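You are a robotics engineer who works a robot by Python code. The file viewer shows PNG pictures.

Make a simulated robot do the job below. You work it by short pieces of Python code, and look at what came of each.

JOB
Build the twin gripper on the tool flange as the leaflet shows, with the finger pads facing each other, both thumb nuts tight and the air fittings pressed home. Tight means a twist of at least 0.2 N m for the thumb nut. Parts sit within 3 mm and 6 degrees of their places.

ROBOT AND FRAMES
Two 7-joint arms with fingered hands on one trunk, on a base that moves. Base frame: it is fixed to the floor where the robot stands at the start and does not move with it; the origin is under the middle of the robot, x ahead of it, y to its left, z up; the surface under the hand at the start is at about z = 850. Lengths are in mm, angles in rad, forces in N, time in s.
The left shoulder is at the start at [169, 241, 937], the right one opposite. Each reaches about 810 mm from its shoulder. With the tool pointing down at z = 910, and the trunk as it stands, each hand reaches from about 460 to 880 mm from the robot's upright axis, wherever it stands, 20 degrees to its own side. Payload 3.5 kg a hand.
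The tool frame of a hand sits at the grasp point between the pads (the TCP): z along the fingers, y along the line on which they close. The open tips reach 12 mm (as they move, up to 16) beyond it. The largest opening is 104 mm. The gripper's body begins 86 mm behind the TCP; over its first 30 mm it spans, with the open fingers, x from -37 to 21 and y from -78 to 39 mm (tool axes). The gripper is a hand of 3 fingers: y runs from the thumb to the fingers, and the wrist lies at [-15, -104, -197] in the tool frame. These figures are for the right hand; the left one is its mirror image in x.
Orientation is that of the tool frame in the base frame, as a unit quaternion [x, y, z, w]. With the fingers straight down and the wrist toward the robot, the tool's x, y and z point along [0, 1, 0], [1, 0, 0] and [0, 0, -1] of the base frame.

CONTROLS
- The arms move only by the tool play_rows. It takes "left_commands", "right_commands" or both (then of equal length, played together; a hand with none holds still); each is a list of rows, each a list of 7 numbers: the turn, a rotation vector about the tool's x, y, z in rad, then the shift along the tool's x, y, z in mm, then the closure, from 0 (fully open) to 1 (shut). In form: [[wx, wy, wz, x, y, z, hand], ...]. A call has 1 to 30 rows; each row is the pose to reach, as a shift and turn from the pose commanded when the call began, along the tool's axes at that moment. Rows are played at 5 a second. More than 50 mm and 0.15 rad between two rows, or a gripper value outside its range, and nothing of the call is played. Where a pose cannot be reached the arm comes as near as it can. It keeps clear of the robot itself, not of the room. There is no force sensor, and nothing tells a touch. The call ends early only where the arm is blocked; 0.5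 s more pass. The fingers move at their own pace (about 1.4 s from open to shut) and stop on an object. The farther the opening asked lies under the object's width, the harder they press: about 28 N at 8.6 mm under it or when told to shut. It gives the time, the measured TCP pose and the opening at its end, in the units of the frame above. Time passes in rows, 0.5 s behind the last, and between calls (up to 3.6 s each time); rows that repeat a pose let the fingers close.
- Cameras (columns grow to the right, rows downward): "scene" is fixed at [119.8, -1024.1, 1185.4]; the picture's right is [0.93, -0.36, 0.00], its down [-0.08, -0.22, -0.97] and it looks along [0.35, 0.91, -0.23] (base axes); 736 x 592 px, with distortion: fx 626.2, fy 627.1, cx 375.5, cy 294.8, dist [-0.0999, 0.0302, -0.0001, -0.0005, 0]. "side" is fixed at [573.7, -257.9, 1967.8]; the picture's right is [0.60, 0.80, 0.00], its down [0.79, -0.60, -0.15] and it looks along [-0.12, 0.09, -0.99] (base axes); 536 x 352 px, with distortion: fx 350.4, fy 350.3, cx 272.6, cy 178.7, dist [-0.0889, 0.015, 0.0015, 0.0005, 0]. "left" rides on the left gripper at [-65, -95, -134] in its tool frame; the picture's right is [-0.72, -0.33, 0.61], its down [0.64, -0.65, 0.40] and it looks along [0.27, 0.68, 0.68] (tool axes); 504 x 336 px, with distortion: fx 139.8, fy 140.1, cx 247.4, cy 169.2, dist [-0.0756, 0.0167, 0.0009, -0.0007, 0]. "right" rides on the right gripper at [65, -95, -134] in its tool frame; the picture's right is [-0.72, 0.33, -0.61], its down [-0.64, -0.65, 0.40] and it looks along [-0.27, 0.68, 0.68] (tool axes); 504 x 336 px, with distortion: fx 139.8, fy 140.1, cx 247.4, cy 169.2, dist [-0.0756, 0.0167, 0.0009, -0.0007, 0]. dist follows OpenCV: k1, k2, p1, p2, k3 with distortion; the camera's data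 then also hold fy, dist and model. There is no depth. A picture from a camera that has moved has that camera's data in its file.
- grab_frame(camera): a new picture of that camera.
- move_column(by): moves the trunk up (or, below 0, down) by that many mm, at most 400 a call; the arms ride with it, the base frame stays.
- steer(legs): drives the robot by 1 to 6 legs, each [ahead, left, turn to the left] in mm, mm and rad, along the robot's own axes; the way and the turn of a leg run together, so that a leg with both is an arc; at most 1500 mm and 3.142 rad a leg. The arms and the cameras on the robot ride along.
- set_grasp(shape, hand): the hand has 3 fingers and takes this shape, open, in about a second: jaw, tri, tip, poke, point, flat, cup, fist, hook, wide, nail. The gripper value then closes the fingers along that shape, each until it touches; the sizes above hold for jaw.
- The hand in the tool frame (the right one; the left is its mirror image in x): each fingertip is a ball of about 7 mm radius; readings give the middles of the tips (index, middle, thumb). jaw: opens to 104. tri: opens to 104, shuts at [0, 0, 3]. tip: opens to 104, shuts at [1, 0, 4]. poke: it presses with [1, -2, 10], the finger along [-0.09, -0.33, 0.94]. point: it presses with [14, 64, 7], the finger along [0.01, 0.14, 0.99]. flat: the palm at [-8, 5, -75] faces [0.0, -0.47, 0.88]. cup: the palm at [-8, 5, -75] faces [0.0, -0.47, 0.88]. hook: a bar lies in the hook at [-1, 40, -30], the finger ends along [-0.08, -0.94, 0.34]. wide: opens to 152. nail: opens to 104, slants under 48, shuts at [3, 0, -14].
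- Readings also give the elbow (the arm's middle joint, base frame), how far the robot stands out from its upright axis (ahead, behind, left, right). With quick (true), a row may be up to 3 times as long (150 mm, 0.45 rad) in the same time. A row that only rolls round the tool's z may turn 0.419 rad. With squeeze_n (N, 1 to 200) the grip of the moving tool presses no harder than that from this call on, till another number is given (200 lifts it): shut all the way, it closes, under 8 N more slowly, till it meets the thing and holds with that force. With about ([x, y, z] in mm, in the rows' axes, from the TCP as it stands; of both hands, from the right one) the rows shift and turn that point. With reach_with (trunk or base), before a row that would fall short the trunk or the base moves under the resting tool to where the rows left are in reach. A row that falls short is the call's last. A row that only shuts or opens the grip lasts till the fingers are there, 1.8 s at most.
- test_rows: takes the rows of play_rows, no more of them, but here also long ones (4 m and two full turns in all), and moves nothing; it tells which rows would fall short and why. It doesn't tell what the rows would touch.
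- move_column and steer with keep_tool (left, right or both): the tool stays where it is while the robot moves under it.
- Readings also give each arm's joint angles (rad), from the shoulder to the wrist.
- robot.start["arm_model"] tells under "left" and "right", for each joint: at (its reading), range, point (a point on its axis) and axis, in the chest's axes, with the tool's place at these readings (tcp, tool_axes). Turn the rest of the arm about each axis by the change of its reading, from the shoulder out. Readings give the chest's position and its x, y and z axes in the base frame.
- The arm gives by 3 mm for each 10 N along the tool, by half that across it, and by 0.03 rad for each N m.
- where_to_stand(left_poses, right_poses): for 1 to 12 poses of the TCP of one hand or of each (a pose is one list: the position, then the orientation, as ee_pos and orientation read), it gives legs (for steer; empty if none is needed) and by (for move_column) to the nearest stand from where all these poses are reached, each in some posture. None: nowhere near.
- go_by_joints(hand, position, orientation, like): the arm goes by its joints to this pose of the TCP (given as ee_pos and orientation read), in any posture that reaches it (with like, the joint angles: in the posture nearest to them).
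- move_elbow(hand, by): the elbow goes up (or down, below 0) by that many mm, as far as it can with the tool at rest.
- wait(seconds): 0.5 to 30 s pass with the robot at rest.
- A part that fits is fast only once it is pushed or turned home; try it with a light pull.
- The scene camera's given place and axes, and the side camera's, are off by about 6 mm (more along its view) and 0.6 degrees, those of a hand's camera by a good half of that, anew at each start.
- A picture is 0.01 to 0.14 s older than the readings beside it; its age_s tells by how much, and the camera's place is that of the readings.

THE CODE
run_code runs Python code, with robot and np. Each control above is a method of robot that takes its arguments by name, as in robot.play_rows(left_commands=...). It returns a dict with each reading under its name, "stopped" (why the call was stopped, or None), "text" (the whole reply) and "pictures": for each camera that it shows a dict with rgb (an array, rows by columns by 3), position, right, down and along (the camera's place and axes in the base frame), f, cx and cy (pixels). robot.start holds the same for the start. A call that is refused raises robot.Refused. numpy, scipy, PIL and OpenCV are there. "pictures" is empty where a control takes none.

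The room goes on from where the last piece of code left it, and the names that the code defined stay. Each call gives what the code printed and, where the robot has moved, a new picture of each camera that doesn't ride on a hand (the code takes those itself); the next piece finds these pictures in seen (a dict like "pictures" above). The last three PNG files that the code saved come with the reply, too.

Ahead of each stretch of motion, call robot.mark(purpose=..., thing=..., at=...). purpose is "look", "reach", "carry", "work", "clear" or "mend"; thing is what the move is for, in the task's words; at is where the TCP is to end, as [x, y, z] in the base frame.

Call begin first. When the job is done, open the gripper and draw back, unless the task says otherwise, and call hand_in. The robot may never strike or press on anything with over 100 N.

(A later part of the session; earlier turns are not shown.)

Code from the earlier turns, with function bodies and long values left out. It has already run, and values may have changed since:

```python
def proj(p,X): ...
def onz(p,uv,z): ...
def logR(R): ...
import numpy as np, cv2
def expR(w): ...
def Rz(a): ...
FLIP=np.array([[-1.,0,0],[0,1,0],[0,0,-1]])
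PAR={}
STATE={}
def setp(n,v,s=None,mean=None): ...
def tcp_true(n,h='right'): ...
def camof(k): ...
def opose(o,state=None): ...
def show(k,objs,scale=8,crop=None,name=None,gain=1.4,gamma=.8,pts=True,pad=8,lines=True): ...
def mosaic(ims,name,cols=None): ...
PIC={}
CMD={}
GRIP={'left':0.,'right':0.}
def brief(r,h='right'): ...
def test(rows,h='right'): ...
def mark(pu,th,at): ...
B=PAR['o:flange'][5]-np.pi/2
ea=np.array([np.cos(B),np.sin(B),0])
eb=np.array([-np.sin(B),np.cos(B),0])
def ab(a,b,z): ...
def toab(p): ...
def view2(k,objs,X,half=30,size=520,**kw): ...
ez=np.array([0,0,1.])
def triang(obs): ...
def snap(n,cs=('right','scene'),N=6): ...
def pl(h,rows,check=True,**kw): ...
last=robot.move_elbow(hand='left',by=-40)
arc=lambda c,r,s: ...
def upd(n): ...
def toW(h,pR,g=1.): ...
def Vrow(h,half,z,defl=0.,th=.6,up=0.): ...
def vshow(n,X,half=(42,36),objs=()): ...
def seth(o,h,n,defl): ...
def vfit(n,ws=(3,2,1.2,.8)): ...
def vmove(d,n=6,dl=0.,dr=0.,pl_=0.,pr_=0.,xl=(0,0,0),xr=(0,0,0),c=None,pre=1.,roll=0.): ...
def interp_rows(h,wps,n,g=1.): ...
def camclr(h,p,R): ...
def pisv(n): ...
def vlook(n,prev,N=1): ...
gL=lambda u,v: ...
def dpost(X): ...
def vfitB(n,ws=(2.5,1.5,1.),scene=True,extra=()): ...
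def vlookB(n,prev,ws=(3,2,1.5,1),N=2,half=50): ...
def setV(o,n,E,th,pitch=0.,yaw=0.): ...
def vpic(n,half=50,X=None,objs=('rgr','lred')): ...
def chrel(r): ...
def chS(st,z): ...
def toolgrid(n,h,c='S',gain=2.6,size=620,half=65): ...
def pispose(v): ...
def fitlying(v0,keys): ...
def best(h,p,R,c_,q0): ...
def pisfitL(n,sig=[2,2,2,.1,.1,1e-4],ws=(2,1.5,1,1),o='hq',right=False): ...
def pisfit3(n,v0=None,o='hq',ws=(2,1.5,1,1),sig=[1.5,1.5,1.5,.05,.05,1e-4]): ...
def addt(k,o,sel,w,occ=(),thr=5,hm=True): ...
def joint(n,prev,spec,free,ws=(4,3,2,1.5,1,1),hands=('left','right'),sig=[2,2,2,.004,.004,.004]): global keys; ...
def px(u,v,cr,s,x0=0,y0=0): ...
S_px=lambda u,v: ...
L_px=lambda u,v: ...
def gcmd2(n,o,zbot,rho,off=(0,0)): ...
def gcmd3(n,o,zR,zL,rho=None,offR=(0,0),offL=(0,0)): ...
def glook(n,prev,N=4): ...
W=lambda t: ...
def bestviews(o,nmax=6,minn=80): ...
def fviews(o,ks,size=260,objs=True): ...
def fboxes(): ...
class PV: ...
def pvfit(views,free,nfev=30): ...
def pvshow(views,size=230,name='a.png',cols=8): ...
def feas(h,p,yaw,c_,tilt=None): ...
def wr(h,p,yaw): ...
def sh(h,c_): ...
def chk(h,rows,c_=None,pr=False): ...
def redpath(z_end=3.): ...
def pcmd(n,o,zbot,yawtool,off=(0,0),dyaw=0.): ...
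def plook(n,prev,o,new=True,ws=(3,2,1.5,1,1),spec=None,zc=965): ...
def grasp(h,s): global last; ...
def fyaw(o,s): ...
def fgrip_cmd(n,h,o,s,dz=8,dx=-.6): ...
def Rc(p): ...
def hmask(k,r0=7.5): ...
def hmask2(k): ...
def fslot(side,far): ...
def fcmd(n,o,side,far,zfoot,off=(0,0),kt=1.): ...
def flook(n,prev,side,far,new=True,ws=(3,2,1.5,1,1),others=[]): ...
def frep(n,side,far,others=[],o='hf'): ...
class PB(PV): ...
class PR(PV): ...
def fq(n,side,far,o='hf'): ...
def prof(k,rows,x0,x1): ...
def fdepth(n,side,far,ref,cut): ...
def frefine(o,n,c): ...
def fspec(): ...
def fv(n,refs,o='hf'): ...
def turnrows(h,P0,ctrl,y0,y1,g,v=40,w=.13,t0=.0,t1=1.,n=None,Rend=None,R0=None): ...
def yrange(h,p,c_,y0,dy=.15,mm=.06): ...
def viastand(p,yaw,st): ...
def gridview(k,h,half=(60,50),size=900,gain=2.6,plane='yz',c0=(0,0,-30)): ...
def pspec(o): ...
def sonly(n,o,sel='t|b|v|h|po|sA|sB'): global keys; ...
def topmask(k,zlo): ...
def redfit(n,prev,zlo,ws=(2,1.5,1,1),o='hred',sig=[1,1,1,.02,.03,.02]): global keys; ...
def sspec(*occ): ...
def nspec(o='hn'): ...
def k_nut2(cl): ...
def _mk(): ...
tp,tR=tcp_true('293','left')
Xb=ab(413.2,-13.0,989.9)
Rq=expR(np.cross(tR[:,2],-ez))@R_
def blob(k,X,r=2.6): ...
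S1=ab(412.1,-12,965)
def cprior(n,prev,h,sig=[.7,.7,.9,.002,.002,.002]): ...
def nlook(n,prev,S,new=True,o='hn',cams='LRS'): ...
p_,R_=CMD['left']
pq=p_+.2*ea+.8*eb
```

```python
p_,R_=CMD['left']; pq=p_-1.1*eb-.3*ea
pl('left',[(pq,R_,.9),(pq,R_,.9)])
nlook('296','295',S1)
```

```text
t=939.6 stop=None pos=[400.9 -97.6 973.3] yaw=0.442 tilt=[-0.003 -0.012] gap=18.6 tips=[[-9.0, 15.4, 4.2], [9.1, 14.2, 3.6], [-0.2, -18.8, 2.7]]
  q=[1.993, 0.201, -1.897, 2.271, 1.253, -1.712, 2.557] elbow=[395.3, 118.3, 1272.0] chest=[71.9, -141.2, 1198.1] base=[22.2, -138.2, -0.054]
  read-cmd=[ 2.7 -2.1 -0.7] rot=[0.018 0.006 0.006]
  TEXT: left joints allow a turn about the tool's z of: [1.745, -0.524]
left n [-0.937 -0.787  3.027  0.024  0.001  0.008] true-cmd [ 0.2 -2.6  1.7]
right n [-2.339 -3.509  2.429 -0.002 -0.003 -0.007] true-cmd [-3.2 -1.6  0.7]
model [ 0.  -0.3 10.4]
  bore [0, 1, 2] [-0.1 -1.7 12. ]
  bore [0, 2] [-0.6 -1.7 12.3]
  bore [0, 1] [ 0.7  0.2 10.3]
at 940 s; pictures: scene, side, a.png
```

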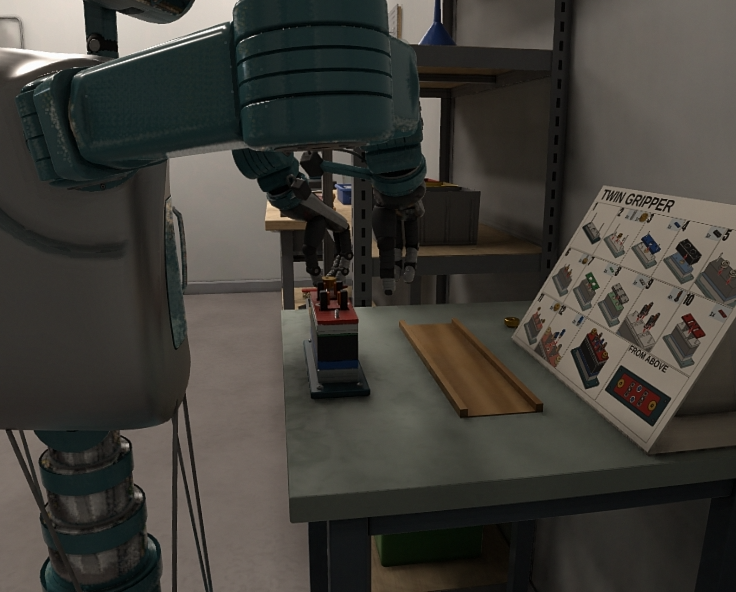

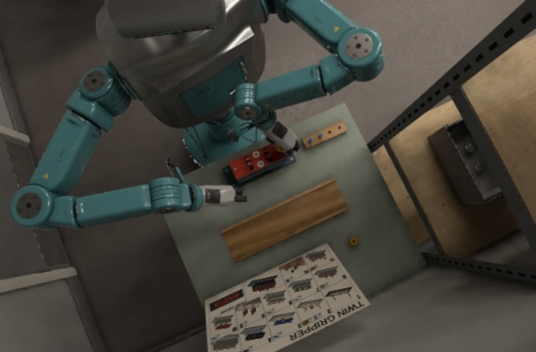

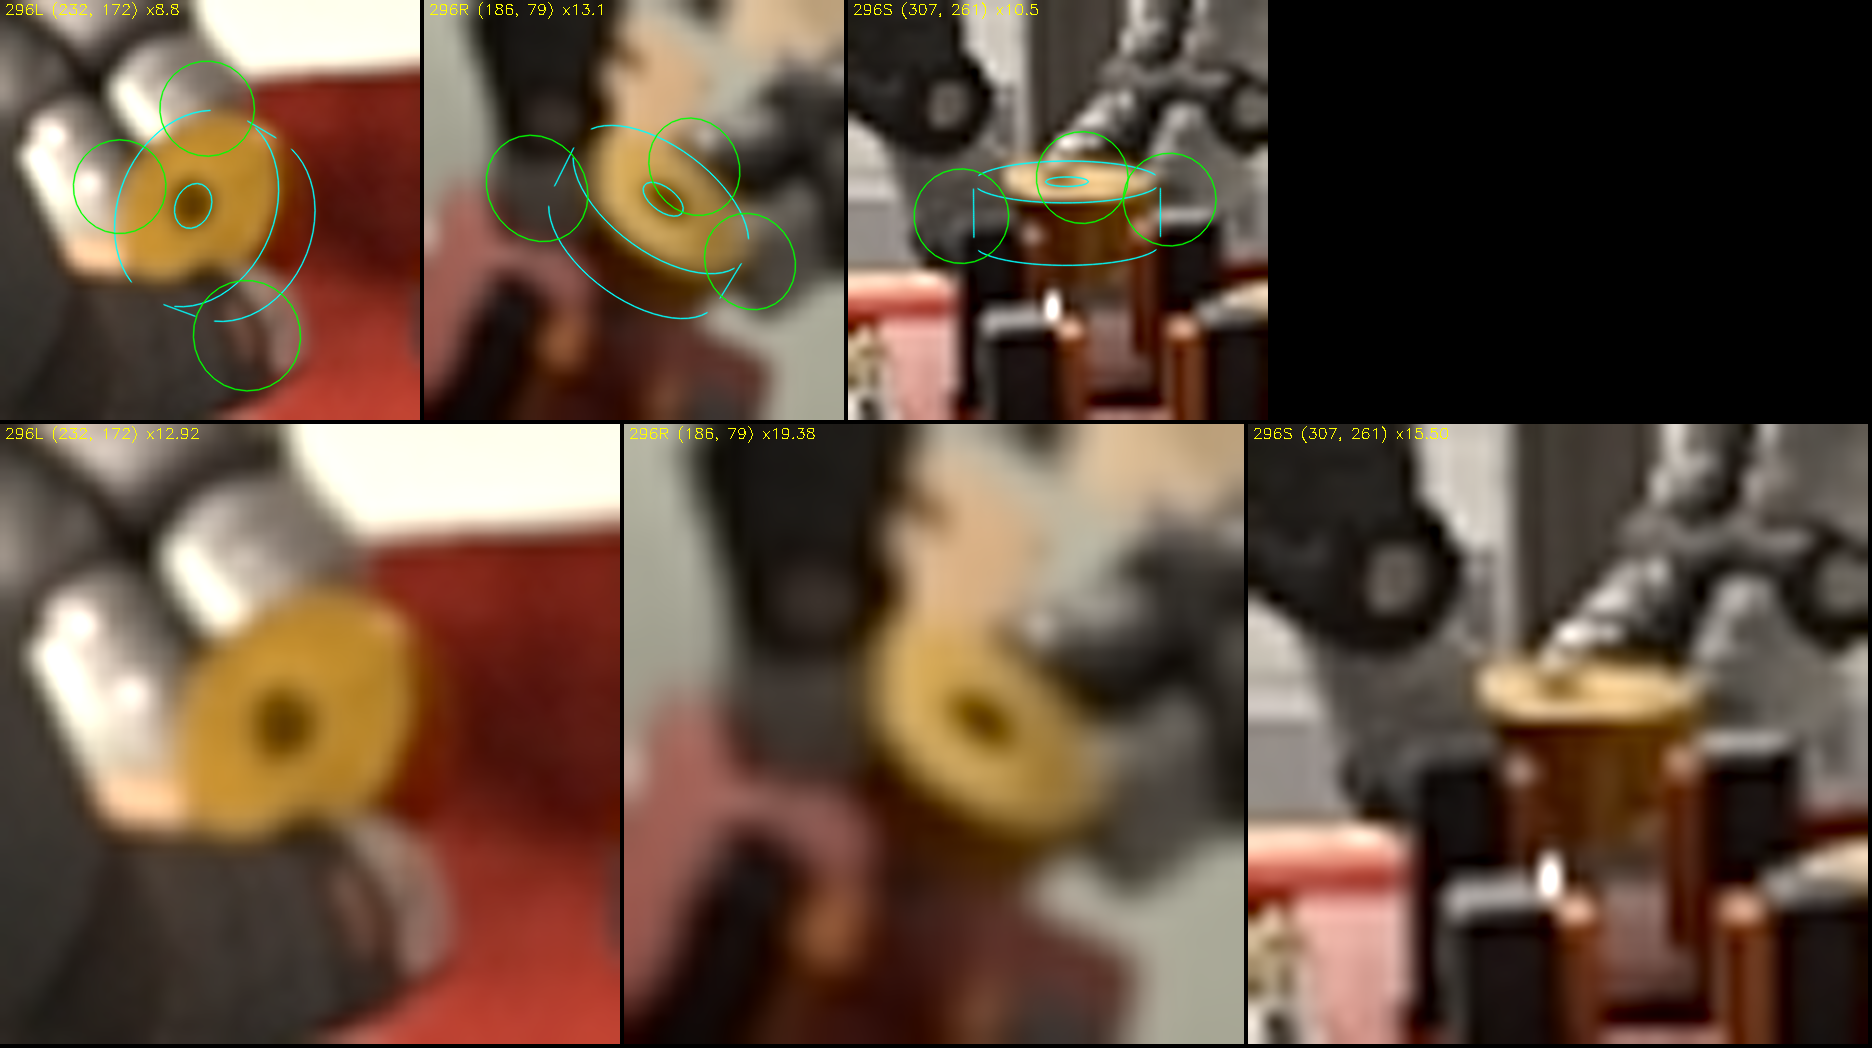

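```python
def twist(h,c,ang,g,n=None,dz=0.,start=None):
    p_,R_=start or CMD[h]; C=p_+R_@np.array(c,float); n=n or int(np.ceil(abs(ang)/.14)); out=[]
    for f in np.arange(1,n+1)/n:
        Q=Rz(ang*f); out.append((C+Q@(p_-C)+dz*f*ez,Q@R_,g))
    return out
NC=[-1.5,-.3,0]
rows=twist('left',NC,-1.2,.9); print(test(rows,'left')); chk('left',rows)
pl('left',twist('left',NC,-.42,.9,dz=-.3))
nlook('297','296',S1)
```

```text
True
left 9 steps [0.2  0.13] err 0.0 marg 0.06 shelf 90 q [ 1.61  0.75 -1.58  2.42  0.95 -1.2   1.06] elbow [ 288.  338. 1173.]
t=940.7 stop=None pos=[400.7 -98.6 971.5] yaw=0.017 tilt=[-0.013 -0.01 ] gap=18.6 tips=[[-9.0, 15.4, 4.2], [9.1, 14.2, 3.6], [0.9, -18.1, 3.2]]
  q=[2.033, 0.342, -1.958, 2.398, 1.035, -1.501, 2.203] elbow=[392.6, 158.3, 1279.4] chest=[71.9, -141.3, 1198.0] base=[22.2, -138.2, -0.054]
  read-cmd=[ 1.8 -3.1 -2.2] rot=[0.019 0.003 0.001]
  TEXT: left joints allow a turn about the tool's z of: [1.222, -1.047]
left n [-0.413 -0.267  2.706  0.017  0.005  0.01 ] true-cmd [ 1.1 -2.5  0.3]
right n [-2.299 -3.118  2.395 -0.003 -0.003 -0.007] true-cmd [-3.2 -1.3  0.6]
model [ 0.8 -0.5  8.7]
  bore [0, 1, 2] [-0.3 -1.9 10.9]
  bore [0, 2] [-0.9 -2.1 11.2]
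  bore [0, 1] [ 0.5 -1.   9.9]
at 941 s; pictures: scene, side, a.png
```

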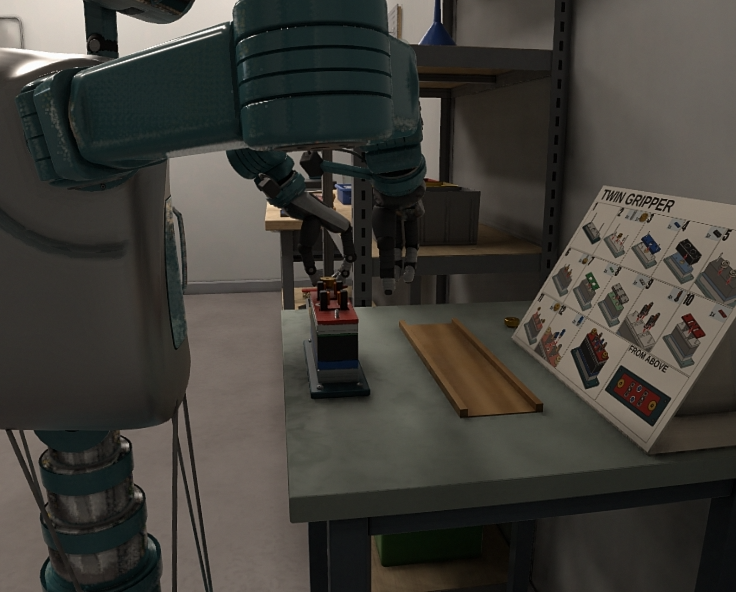

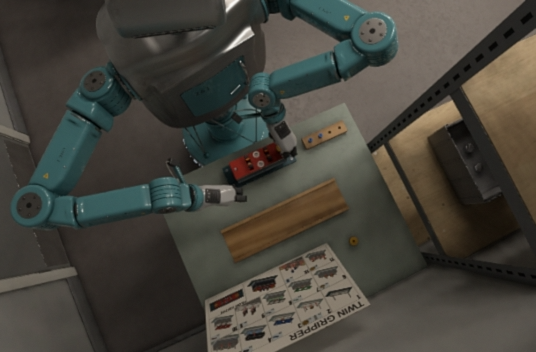

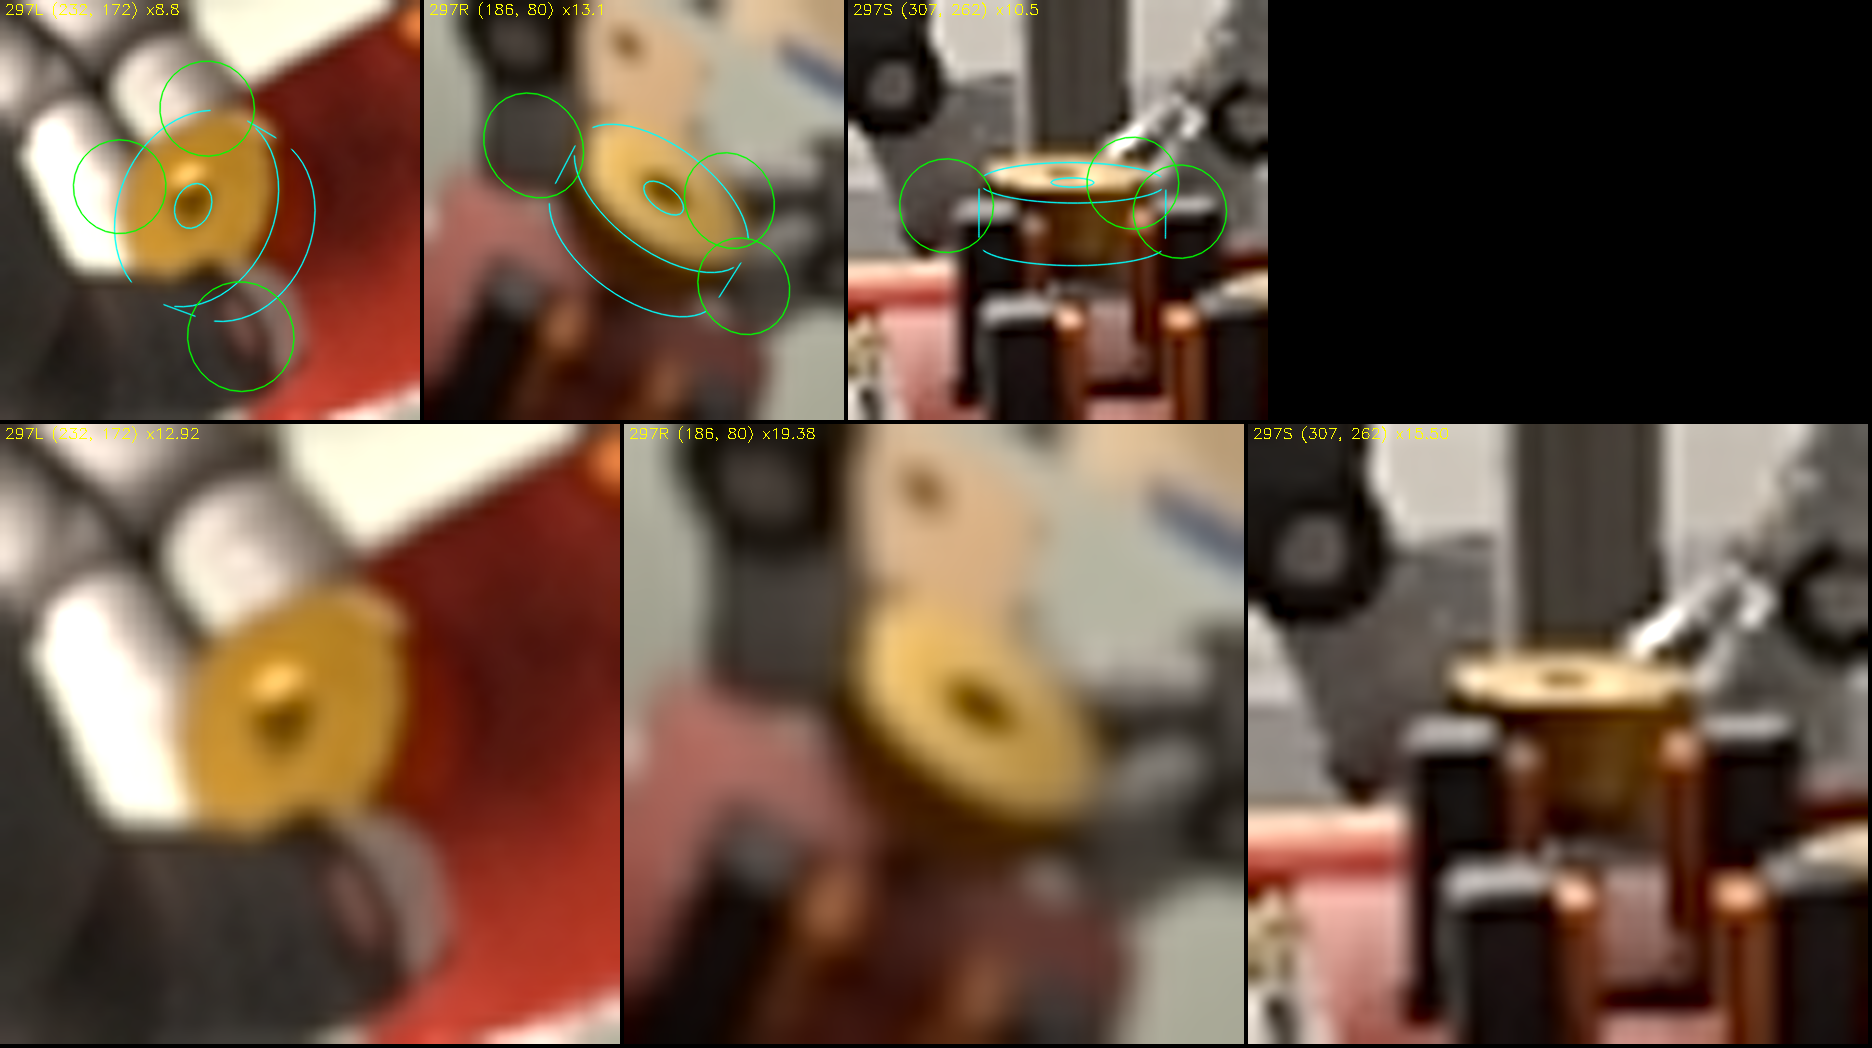

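```python
pl('left',twist('left',NC,-.78,.9,dz=-.8))
nlook('298','297',S1)
def nutz(k,S,z0=975):
    """row of the bright top face of the nut in the scene -> height"""
    u=proj(camof(k),np.r_[S[:2],z0])[0]; x0,y0=int(u[0])-3,int(u[1])-9; a=PIC[k]['f32'][y0:y0+19,x0:x0+8]; g=(a[...,1]-.6*a[...,2]).mean(1); j=g.argmax(); w=np.clip(g-.5*g.max(),0,None); w[np.abs(np.arange(19)-j)>3]=0
    v=y0+(w*np.arange(19)).sum()/w.sum(); zs=np.linspace(955,995,81); vs=proj(camof(k),[np.r_[S[:2],z] for z in zs])[:,1]; return round(float(np.interp(-v,-vs,zs)),2)
print([nutz(k,S1,z) for k,z in (('293S',990),('294S',981),('295S',976),('296S',976),('297S',976),('298S',975))])
```

```text
t=942.3 stop=None pos=[400.5 -98.6 972. ] yaw=-0.756 tilt=[-0.027  0.008] gap=18.4 tips=[[-9.5, 17.8, 3.0], [9.1, 14.2, 3.6], [0.9, -18.1, 3.2]]
  q=[2.108, 0.618, -2.091, 2.402, 0.927, -0.883, 1.36] elbow=[357.6, 239.6, 1285.1] chest=[73.1, -141.5, 1198.4] base=[22.2, -138.2, -0.054]
  read-cmd=[ 0.6 -2.5 -0.9] rot=[0.022 0.001 0.008]
  TEXT: left joints allow a turn about the tool's z of: [0.349, -1.92]
left n [ 1.985 -0.566  2.286  0.014  0.012  0.003] true-cmd [ 3.2 -2.   1. ]
right n [-1.936 -3.026  2.043 -0.005 -0.003 -0.006] true-cmd [-2.8 -1.2  0.2]
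model [ 2.2 -0.3  8.6]
  bore [0, 1, 2] [ 0.3 -0.8  9.5]
  bore [0, 2] [-0.2 -0.5 10.2]
  bore [0, 1] [ 1.4 -0.5  8.7]
[989.86, 981.04, 976.43, 975.45, 974.95, 973.97]
at 942 s; pictures: scene, side, a.png
```

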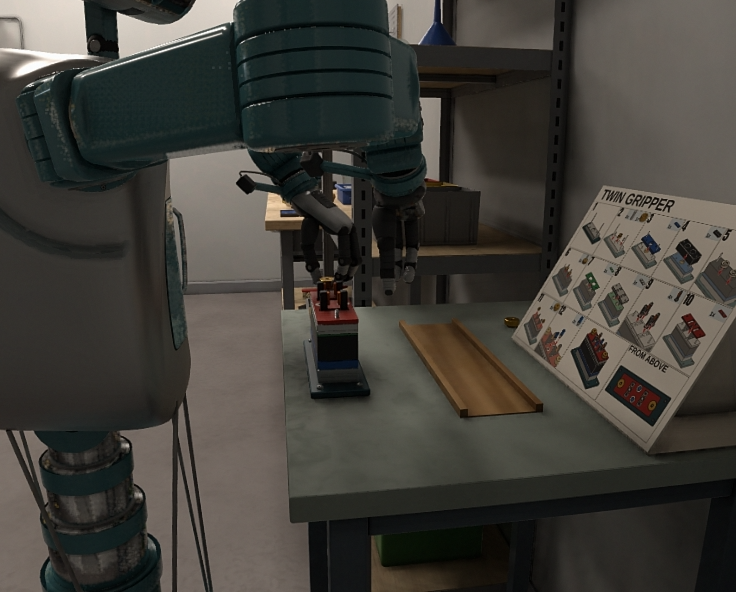

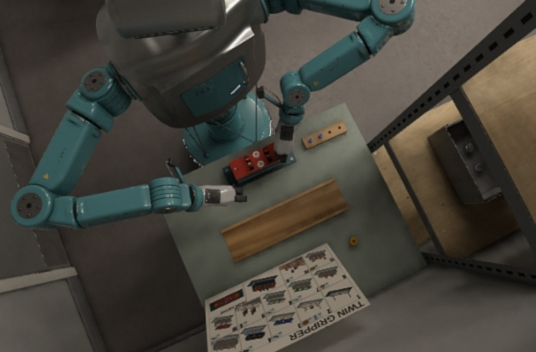

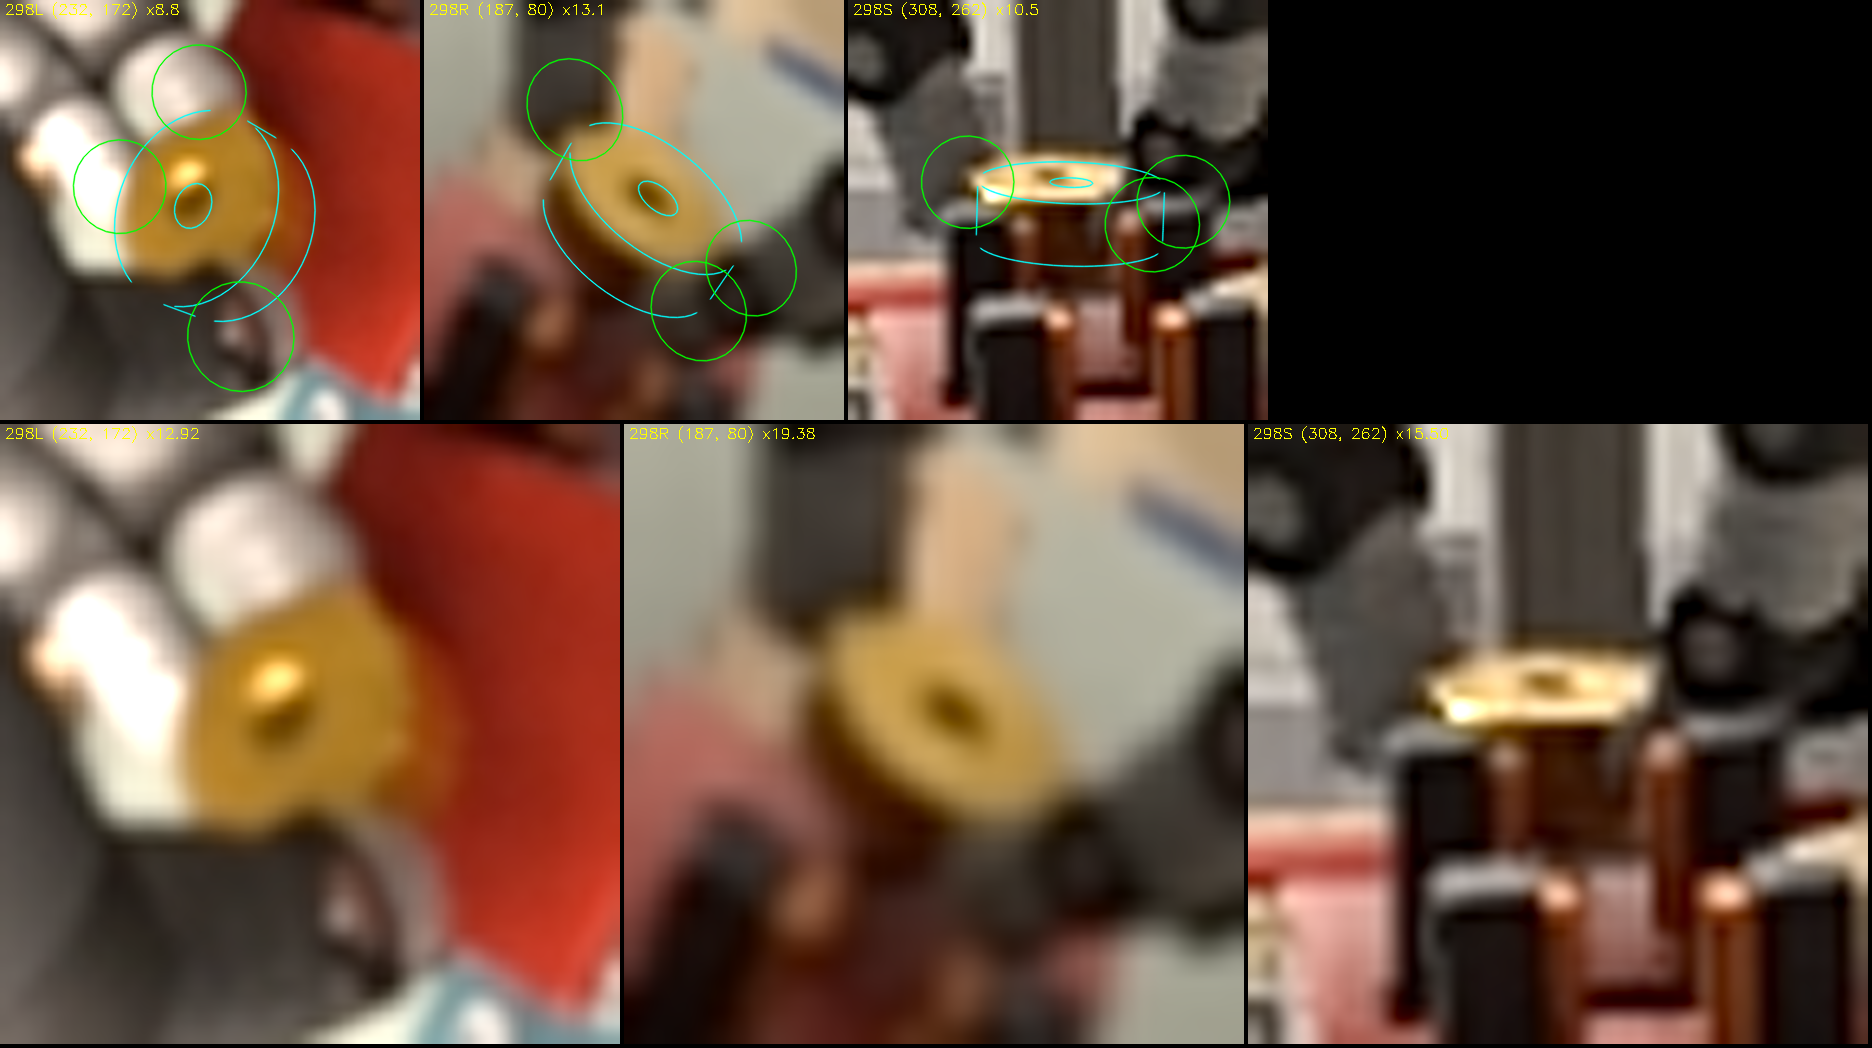

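```python
p_,R_=CMD['left']
rows=[(p_,R_,.72)]+twist('left',NC,1.25,.72,dz=-.3)
pl('left',rows)
nlook('299','298',S1); print(nutz('299S',S1,972))
```

```text
t=945.6 stop=None pos=[400.5 -96.5 971.5] yaw=0.489 tilt=[-0.001 -0.006] gap=29.6 tips=[[-9.2, 21.1, 3.4], [9.4, 22.1, 3.5], [-0.3, -23.4, 2.4]]
  q=[1.981, 0.185, -1.888, 2.251, 1.276, -1.74, 2.592] elbow=[400.5, 109.1, 1269.9] chest=[72.9, -141.5, 1198.2] base=[22.2, -138.2, -0.054]
  read-cmd=[ 2.3 -0.9 -1.1] rot=[0.024 0.006 0.003]
  TEXT: left joints allow a turn about the tool's z of: [1.745, -0.524]
left n [ 0.657 -1.053  1.292  0.013  0.003  0.005] true-cmd [ 1.9 -2.5 -0.5]
right n [-2.238 -3.304  2.594 -0.006 -0.002 -0.007] true-cmd [-3.3 -1.4  0.9]
model [1.6 0.2 6.9]
  bore [0, 1, 2] [ 2.5 -6.7 10.9]
  bore [0, 2] [ 3.7 -5.9 11.3]
  bore [0, 1] [ 1.3 -2.5  6.4]
970.91
at 946 s; pictures: scene, side, a.png
```

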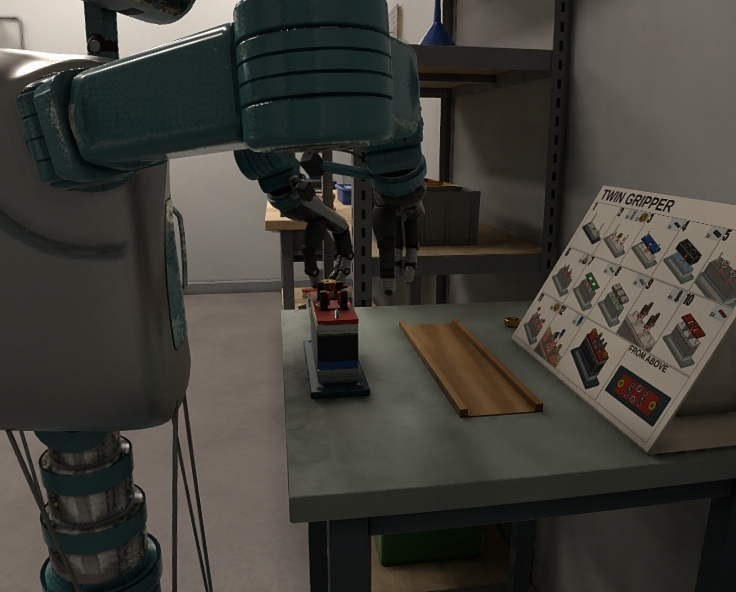

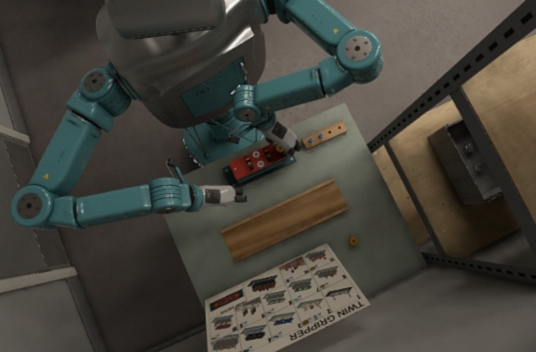

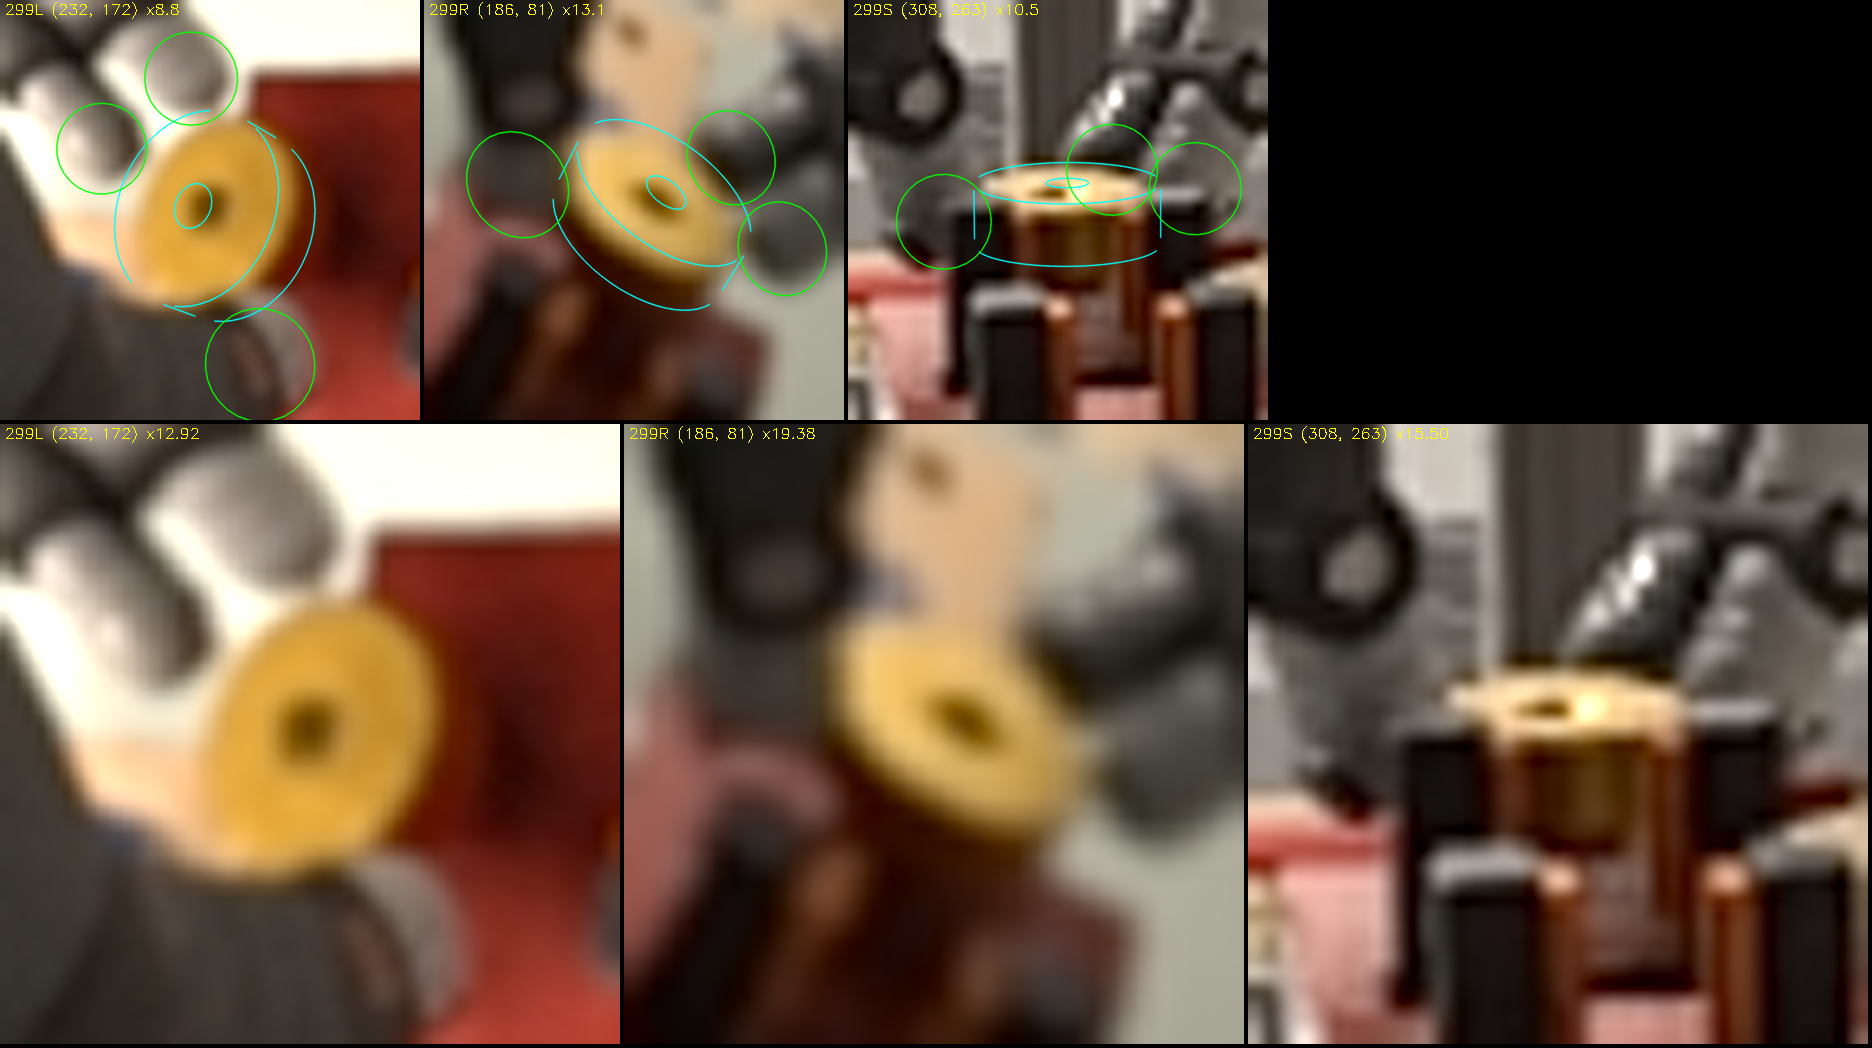

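```python
for n_ in ('294','295','296','297','298','299'):
    tp,tR=tcp_true(n_,'left'); cp,cR=STATE[n_]['cmds']['left']; z=nutz(n_+'S',S1,975)
    X=onz(camof(n_+'L'),np.array([blob(n_+'L',np.r_[S1[:2],z],3.)]),z)[0]
    print(n_,'yaw %.2f'%(np.arctan2(cR[1,1],cR[0,1])-B),'stud in tool',(tR.T@(np.r_[S1[:2],z]-tp)).round(2),'bore in tool',(tR.T@(X-tp)).round(2),'bore-stud',(toab(X)-toab(S1))[:2].round(2),'true-cmd',toab(tp-cp).round(2),'tilt',tR[:2,2].round(3),'cmd-stud',(toab(cp)-toab(S1)).round(2))
```

```text
294 yaw 0.65 stud in tool [-2.6   0.74 -0.9 ] bore in tool [-2.69  0.39 -0.9 ] bore-stud [-0.2 -0.3] true-cmd [ 0.4 -2.1  0.2] tilt [-0.006  0.004] cmd-stud [-2.5  3.7 15. ]
295 yaw 0.65 stud in tool [-2.44  0.19 -0.72] bore in tool [-2.58  0.68 -0.72] bore-stud [0.5 0.2] true-cmd [ 0.7 -2.7  1.7] tilt [-0.005  0.011] cmd-stud [-2.3  4.5  9. ]
296 yaw 0.65 stud in tool [-1.88  0.89  0.24] bore in tool [-2.12  0.97  0.24] bore-stud [ 0.2 -0.1] true-cmd [ 0.8 -2.5  1.7] tilt [-0.005  0.013] cmd-stud [-2.6  3.4  9. ]
297 yaw 0.23 stud in tool [-1.43  0.05 -0.96] bore in tool [-2.68 -0.12 -0.97] bore-stud [ 0.1 -1.3] true-cmd [ 1.6 -2.2  0.3] tilt [-0.017  0.008] cmd-stud [-2.   3.5  8.7]
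298 yaw -0.55 stud in tool [-2.94 -1.34  0.01] bore in tool [-2.23  0.53 -0.08] bore-stud [ 2.  -0.3] true-cmd [ 3.6 -1.3  1. ] tilt [-0.04   0.022] cmd-stud [-0.9  3.1  7.9]
299 yaw 0.70 stud in tool [-1.2  -0.63  1.22] bore in tool [-3.87 -0.7   1.19] bore-stud [ 1.7 -2.1] true-cmd [ 2.4 -2.  -0.5] tilt [-0.005  0.008] cmd-stud [-2.7  3.4  7.6]
at 946 s; pictures: none, as the robot has not moved
```

```python
NC=np.array([-2.2,.3,0])
def roll(h,ang,g,n=None,dz=0.,start=None,c=None):
    """ang>0: clockwise from above (about the tool's z)"""
    c=NC if c is None else c; p_,R_=start or CMD[h]; C=p_+R_@c; n=n or int(np.ceil(abs(ang)/.145)); out=[]
    for f in np.arange(1,n+1)/n:
        R=R_@Rz(ang*f); out.append((C-R@c+dz*f*ez,R,g))
    return out
p_,R_=CMD['left']; pq=p_+R_@np.array([-1.1,-.8,0])-1.6*ez
rows=[(pq,R_,.72),(pq,R_,.9)]+roll('left',1.25,.9,dz=-1.2,start=(pq,R_))
try: print(robot.test_rows(left_commands=[[0,0,.3*i,0,0,0,.72] for i in (1,2,3,4)],about=[-2.2,.3,0])['text'][:300])
except Exception as e: print(e)
pl('left',rows,squeeze_n=12)
nlook('300','299',S1); print(nutz('300S',S1,970))
```

```text
every row is in reach
left fingertips at the last pose, as now bent (base frame): [[412.0, -118.0, 967.0], [425.0, -105.0, 967.0], [385.0, -82.0, 968.0]]
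t=948.5 stop=None pos=[401.4 -98.2 968.4] yaw=-0.763 tilt=[ 0.005 -0.007] gap=17.7 tips=[[-10.8, 16.0, 4.3], [8.6, 14.4, 2.4], [0.0, -17.6, 2.6]]
  q=[2.129, 0.618, -2.115, 2.431, 0.859, -0.881, 1.414] elbow=[358.0, 237.2, 1283.0] chest=[73.7, -141.2, 1194.3] base=[22.1, -138.2, -0.054]
  read-cmd=[ 0.8 -1.3 -1.5] rot=[ 0.023 -0.     0.002]
  TEXT: left joints allow a turn about the tool's z of: [0.524, -1.745]
left n [ 1.466 -0.042  2.421  0.015  0.019  0.004] true-cmd [ 2.8 -1.5  0.9]
right n [-2.226 -3.17   2.639 -0.008 -0.003 -0.008] true-cmd [-3.4 -1.1  1. ]
model [ 2.5 -0.5  5.5]
  bore [0, 1, 2] [ 0.7 -0.5  5.4]
  bore [0, 2] [ 0.4 -0.2  6. ]
  bore [0, 1] [ 1.5 -0.3  5. ]
970.82
at 948 s; pictures: scene, side, a.png
```

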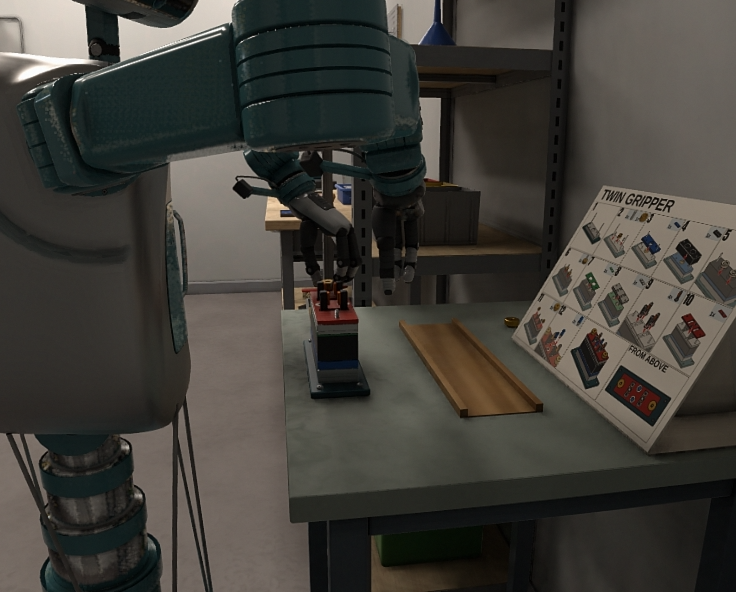

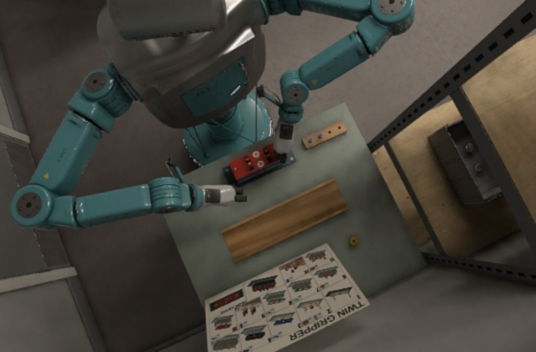

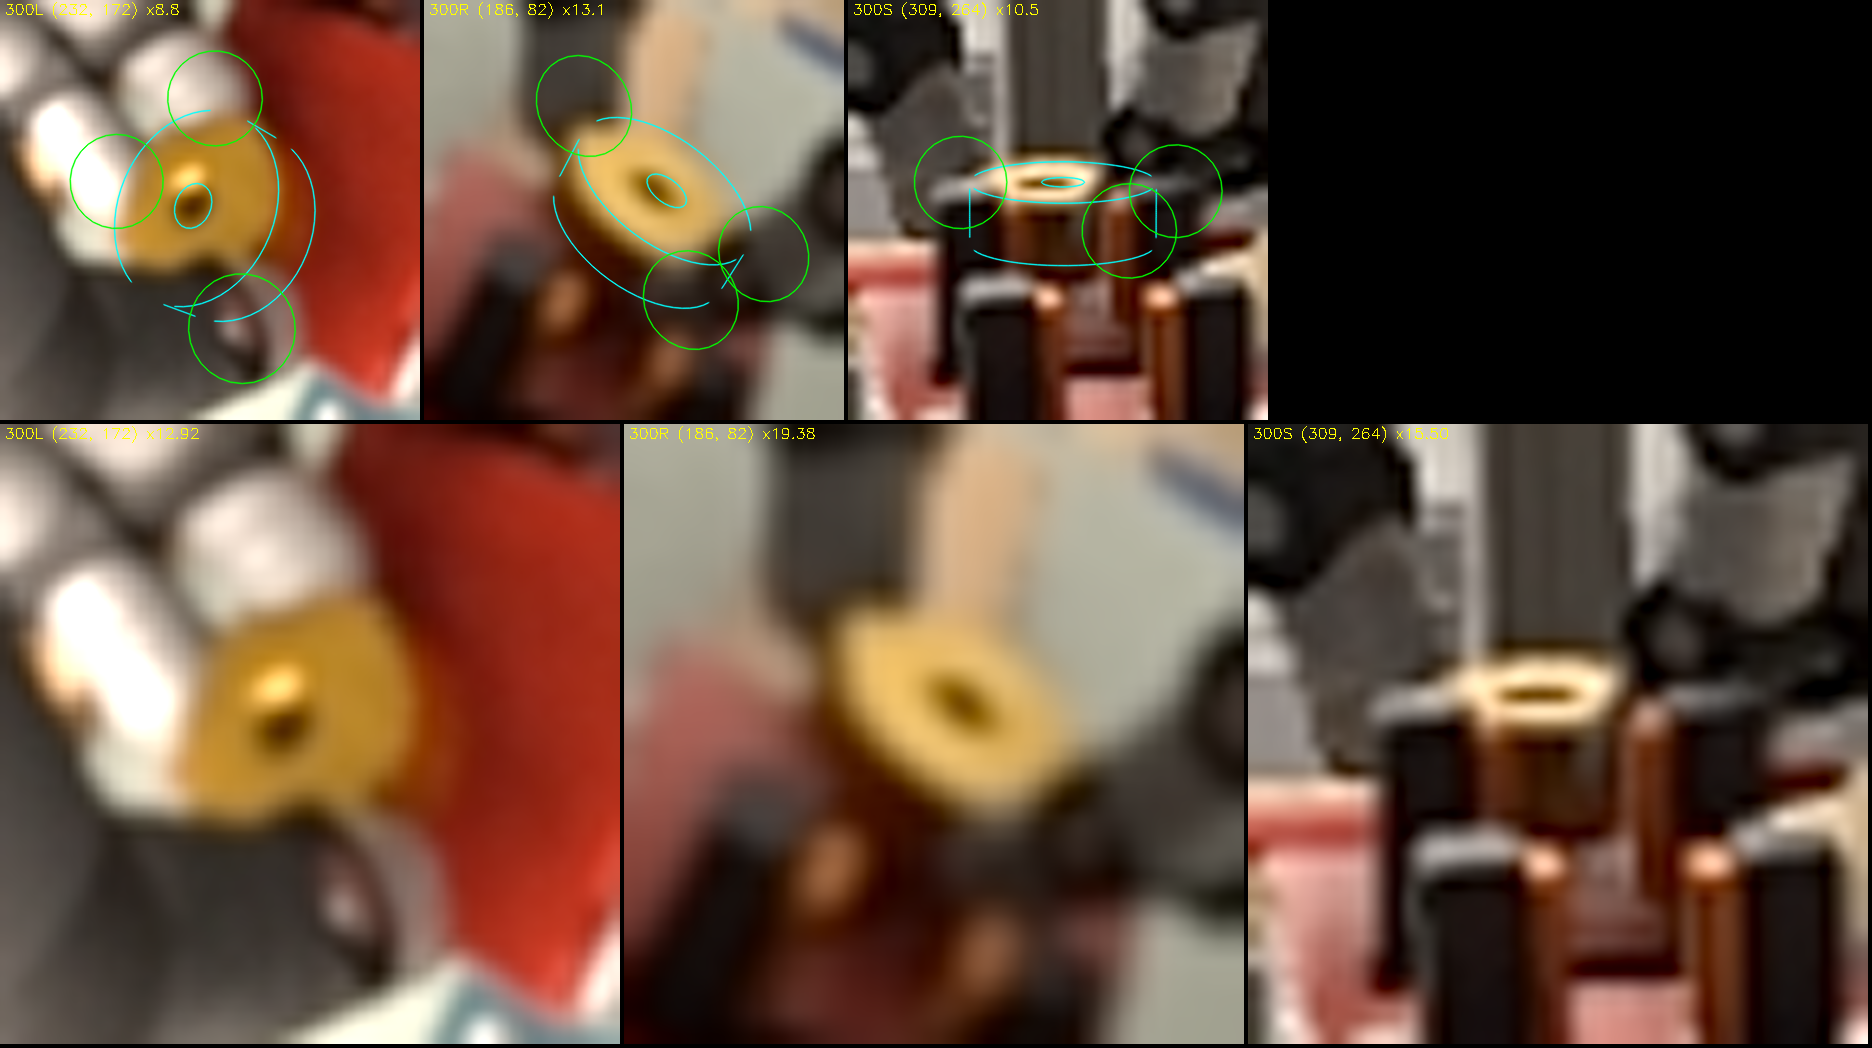

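```python
def strokes(h,k,ang=1.25,dzs=0.,go=.72,gc=.9,sq=12,step=.21,lastback=False):
    """hand is gripping at the end of a stroke; open, turn back, close, turn - k times (rows about the nut's axis)"""
    global last
    m=int(np.ceil(ang/step)); cyc=[]
    for i in range(k):
        z=dzs*(i+1); z0=dzs*i
        cyc.append([[0,0,0,0,0,z0,go]]+[[0,0,-ang*f,0,0,z0,go] for f in np.arange(1,m+1)/m]+[[0,0,-ang,0,0,z0,gc]]+[[0,0,-ang*(1-f),0,0,z0+(z-z0)*f,gc] for f in np.arange(1,m+1)/m])
    per=30//len(cyc[0])
    for i in range(0,k,per):
        rows=np.array(sum(cyc[i:i+per],[]),float); rows[:,5]-=dzs*i
        last=robot.play_rows(**{h+'_commands':rows.tolist()},about=[float(x) for x in NC],squeeze_n=sq)
        p_,R_=CMD[h]; CMD[h]=(p_+R_[:,2]*rows[-1,5],R_); GRIP[h]=gc
        if last['stopped']: brief(last,h); raise RuntimeError(last['stopped'])
    brief(last,h)
try:
    strokes('left',3,dzs=0.)
except robot.Refused as e: print('refused',e)
nlook('301','300',S1); print(nutz('301S',S1,970))
```

```text
t=962.7 stop=None pos=[402.3 -97.7 968.2] yaw=-0.759 tilt=[ 0.002 -0.005] gap=20.8 tips=[[-9.5, 16.9, 3.9], [8.6, 14.4, 2.4], [0.5, -17.9, 2.7]]
  q=[2.142, 0.637, -2.066, 2.445, 0.916, -0.911, 1.377] elbow=[355.8, 244.0, 1274.4] chest=[77.0, -142.5, 1182.0] base=[22.1, -138.2, -0.054]
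  read-cmd=[ 1.7 -0.8 -1.7] rot=[0.024 0.002 0.006]
  TEXT: left joints allow a turn about the tool's z of: [0.524, -1.745]
left n [ 1.105 -0.01   2.319  0.014  0.02   0.001] true-cmd [ 2.8 -1.1  0.4]
right n [-1.772 -2.034  2.117 -0.01  -0.003 -0.006] true-cmd [-3.  -1.1  1.3]
model [ 2.5 -0.1  5. ]
  bore [0, 1, 2] [-0.1 -1.2  8.2]
  bore [0, 2] [-1.2  0.1 10.5]
  bore [0, 1] [ 1.8 -0.1  4.3]
969.98
at 963 s; pictures: scene, side, a.png
```

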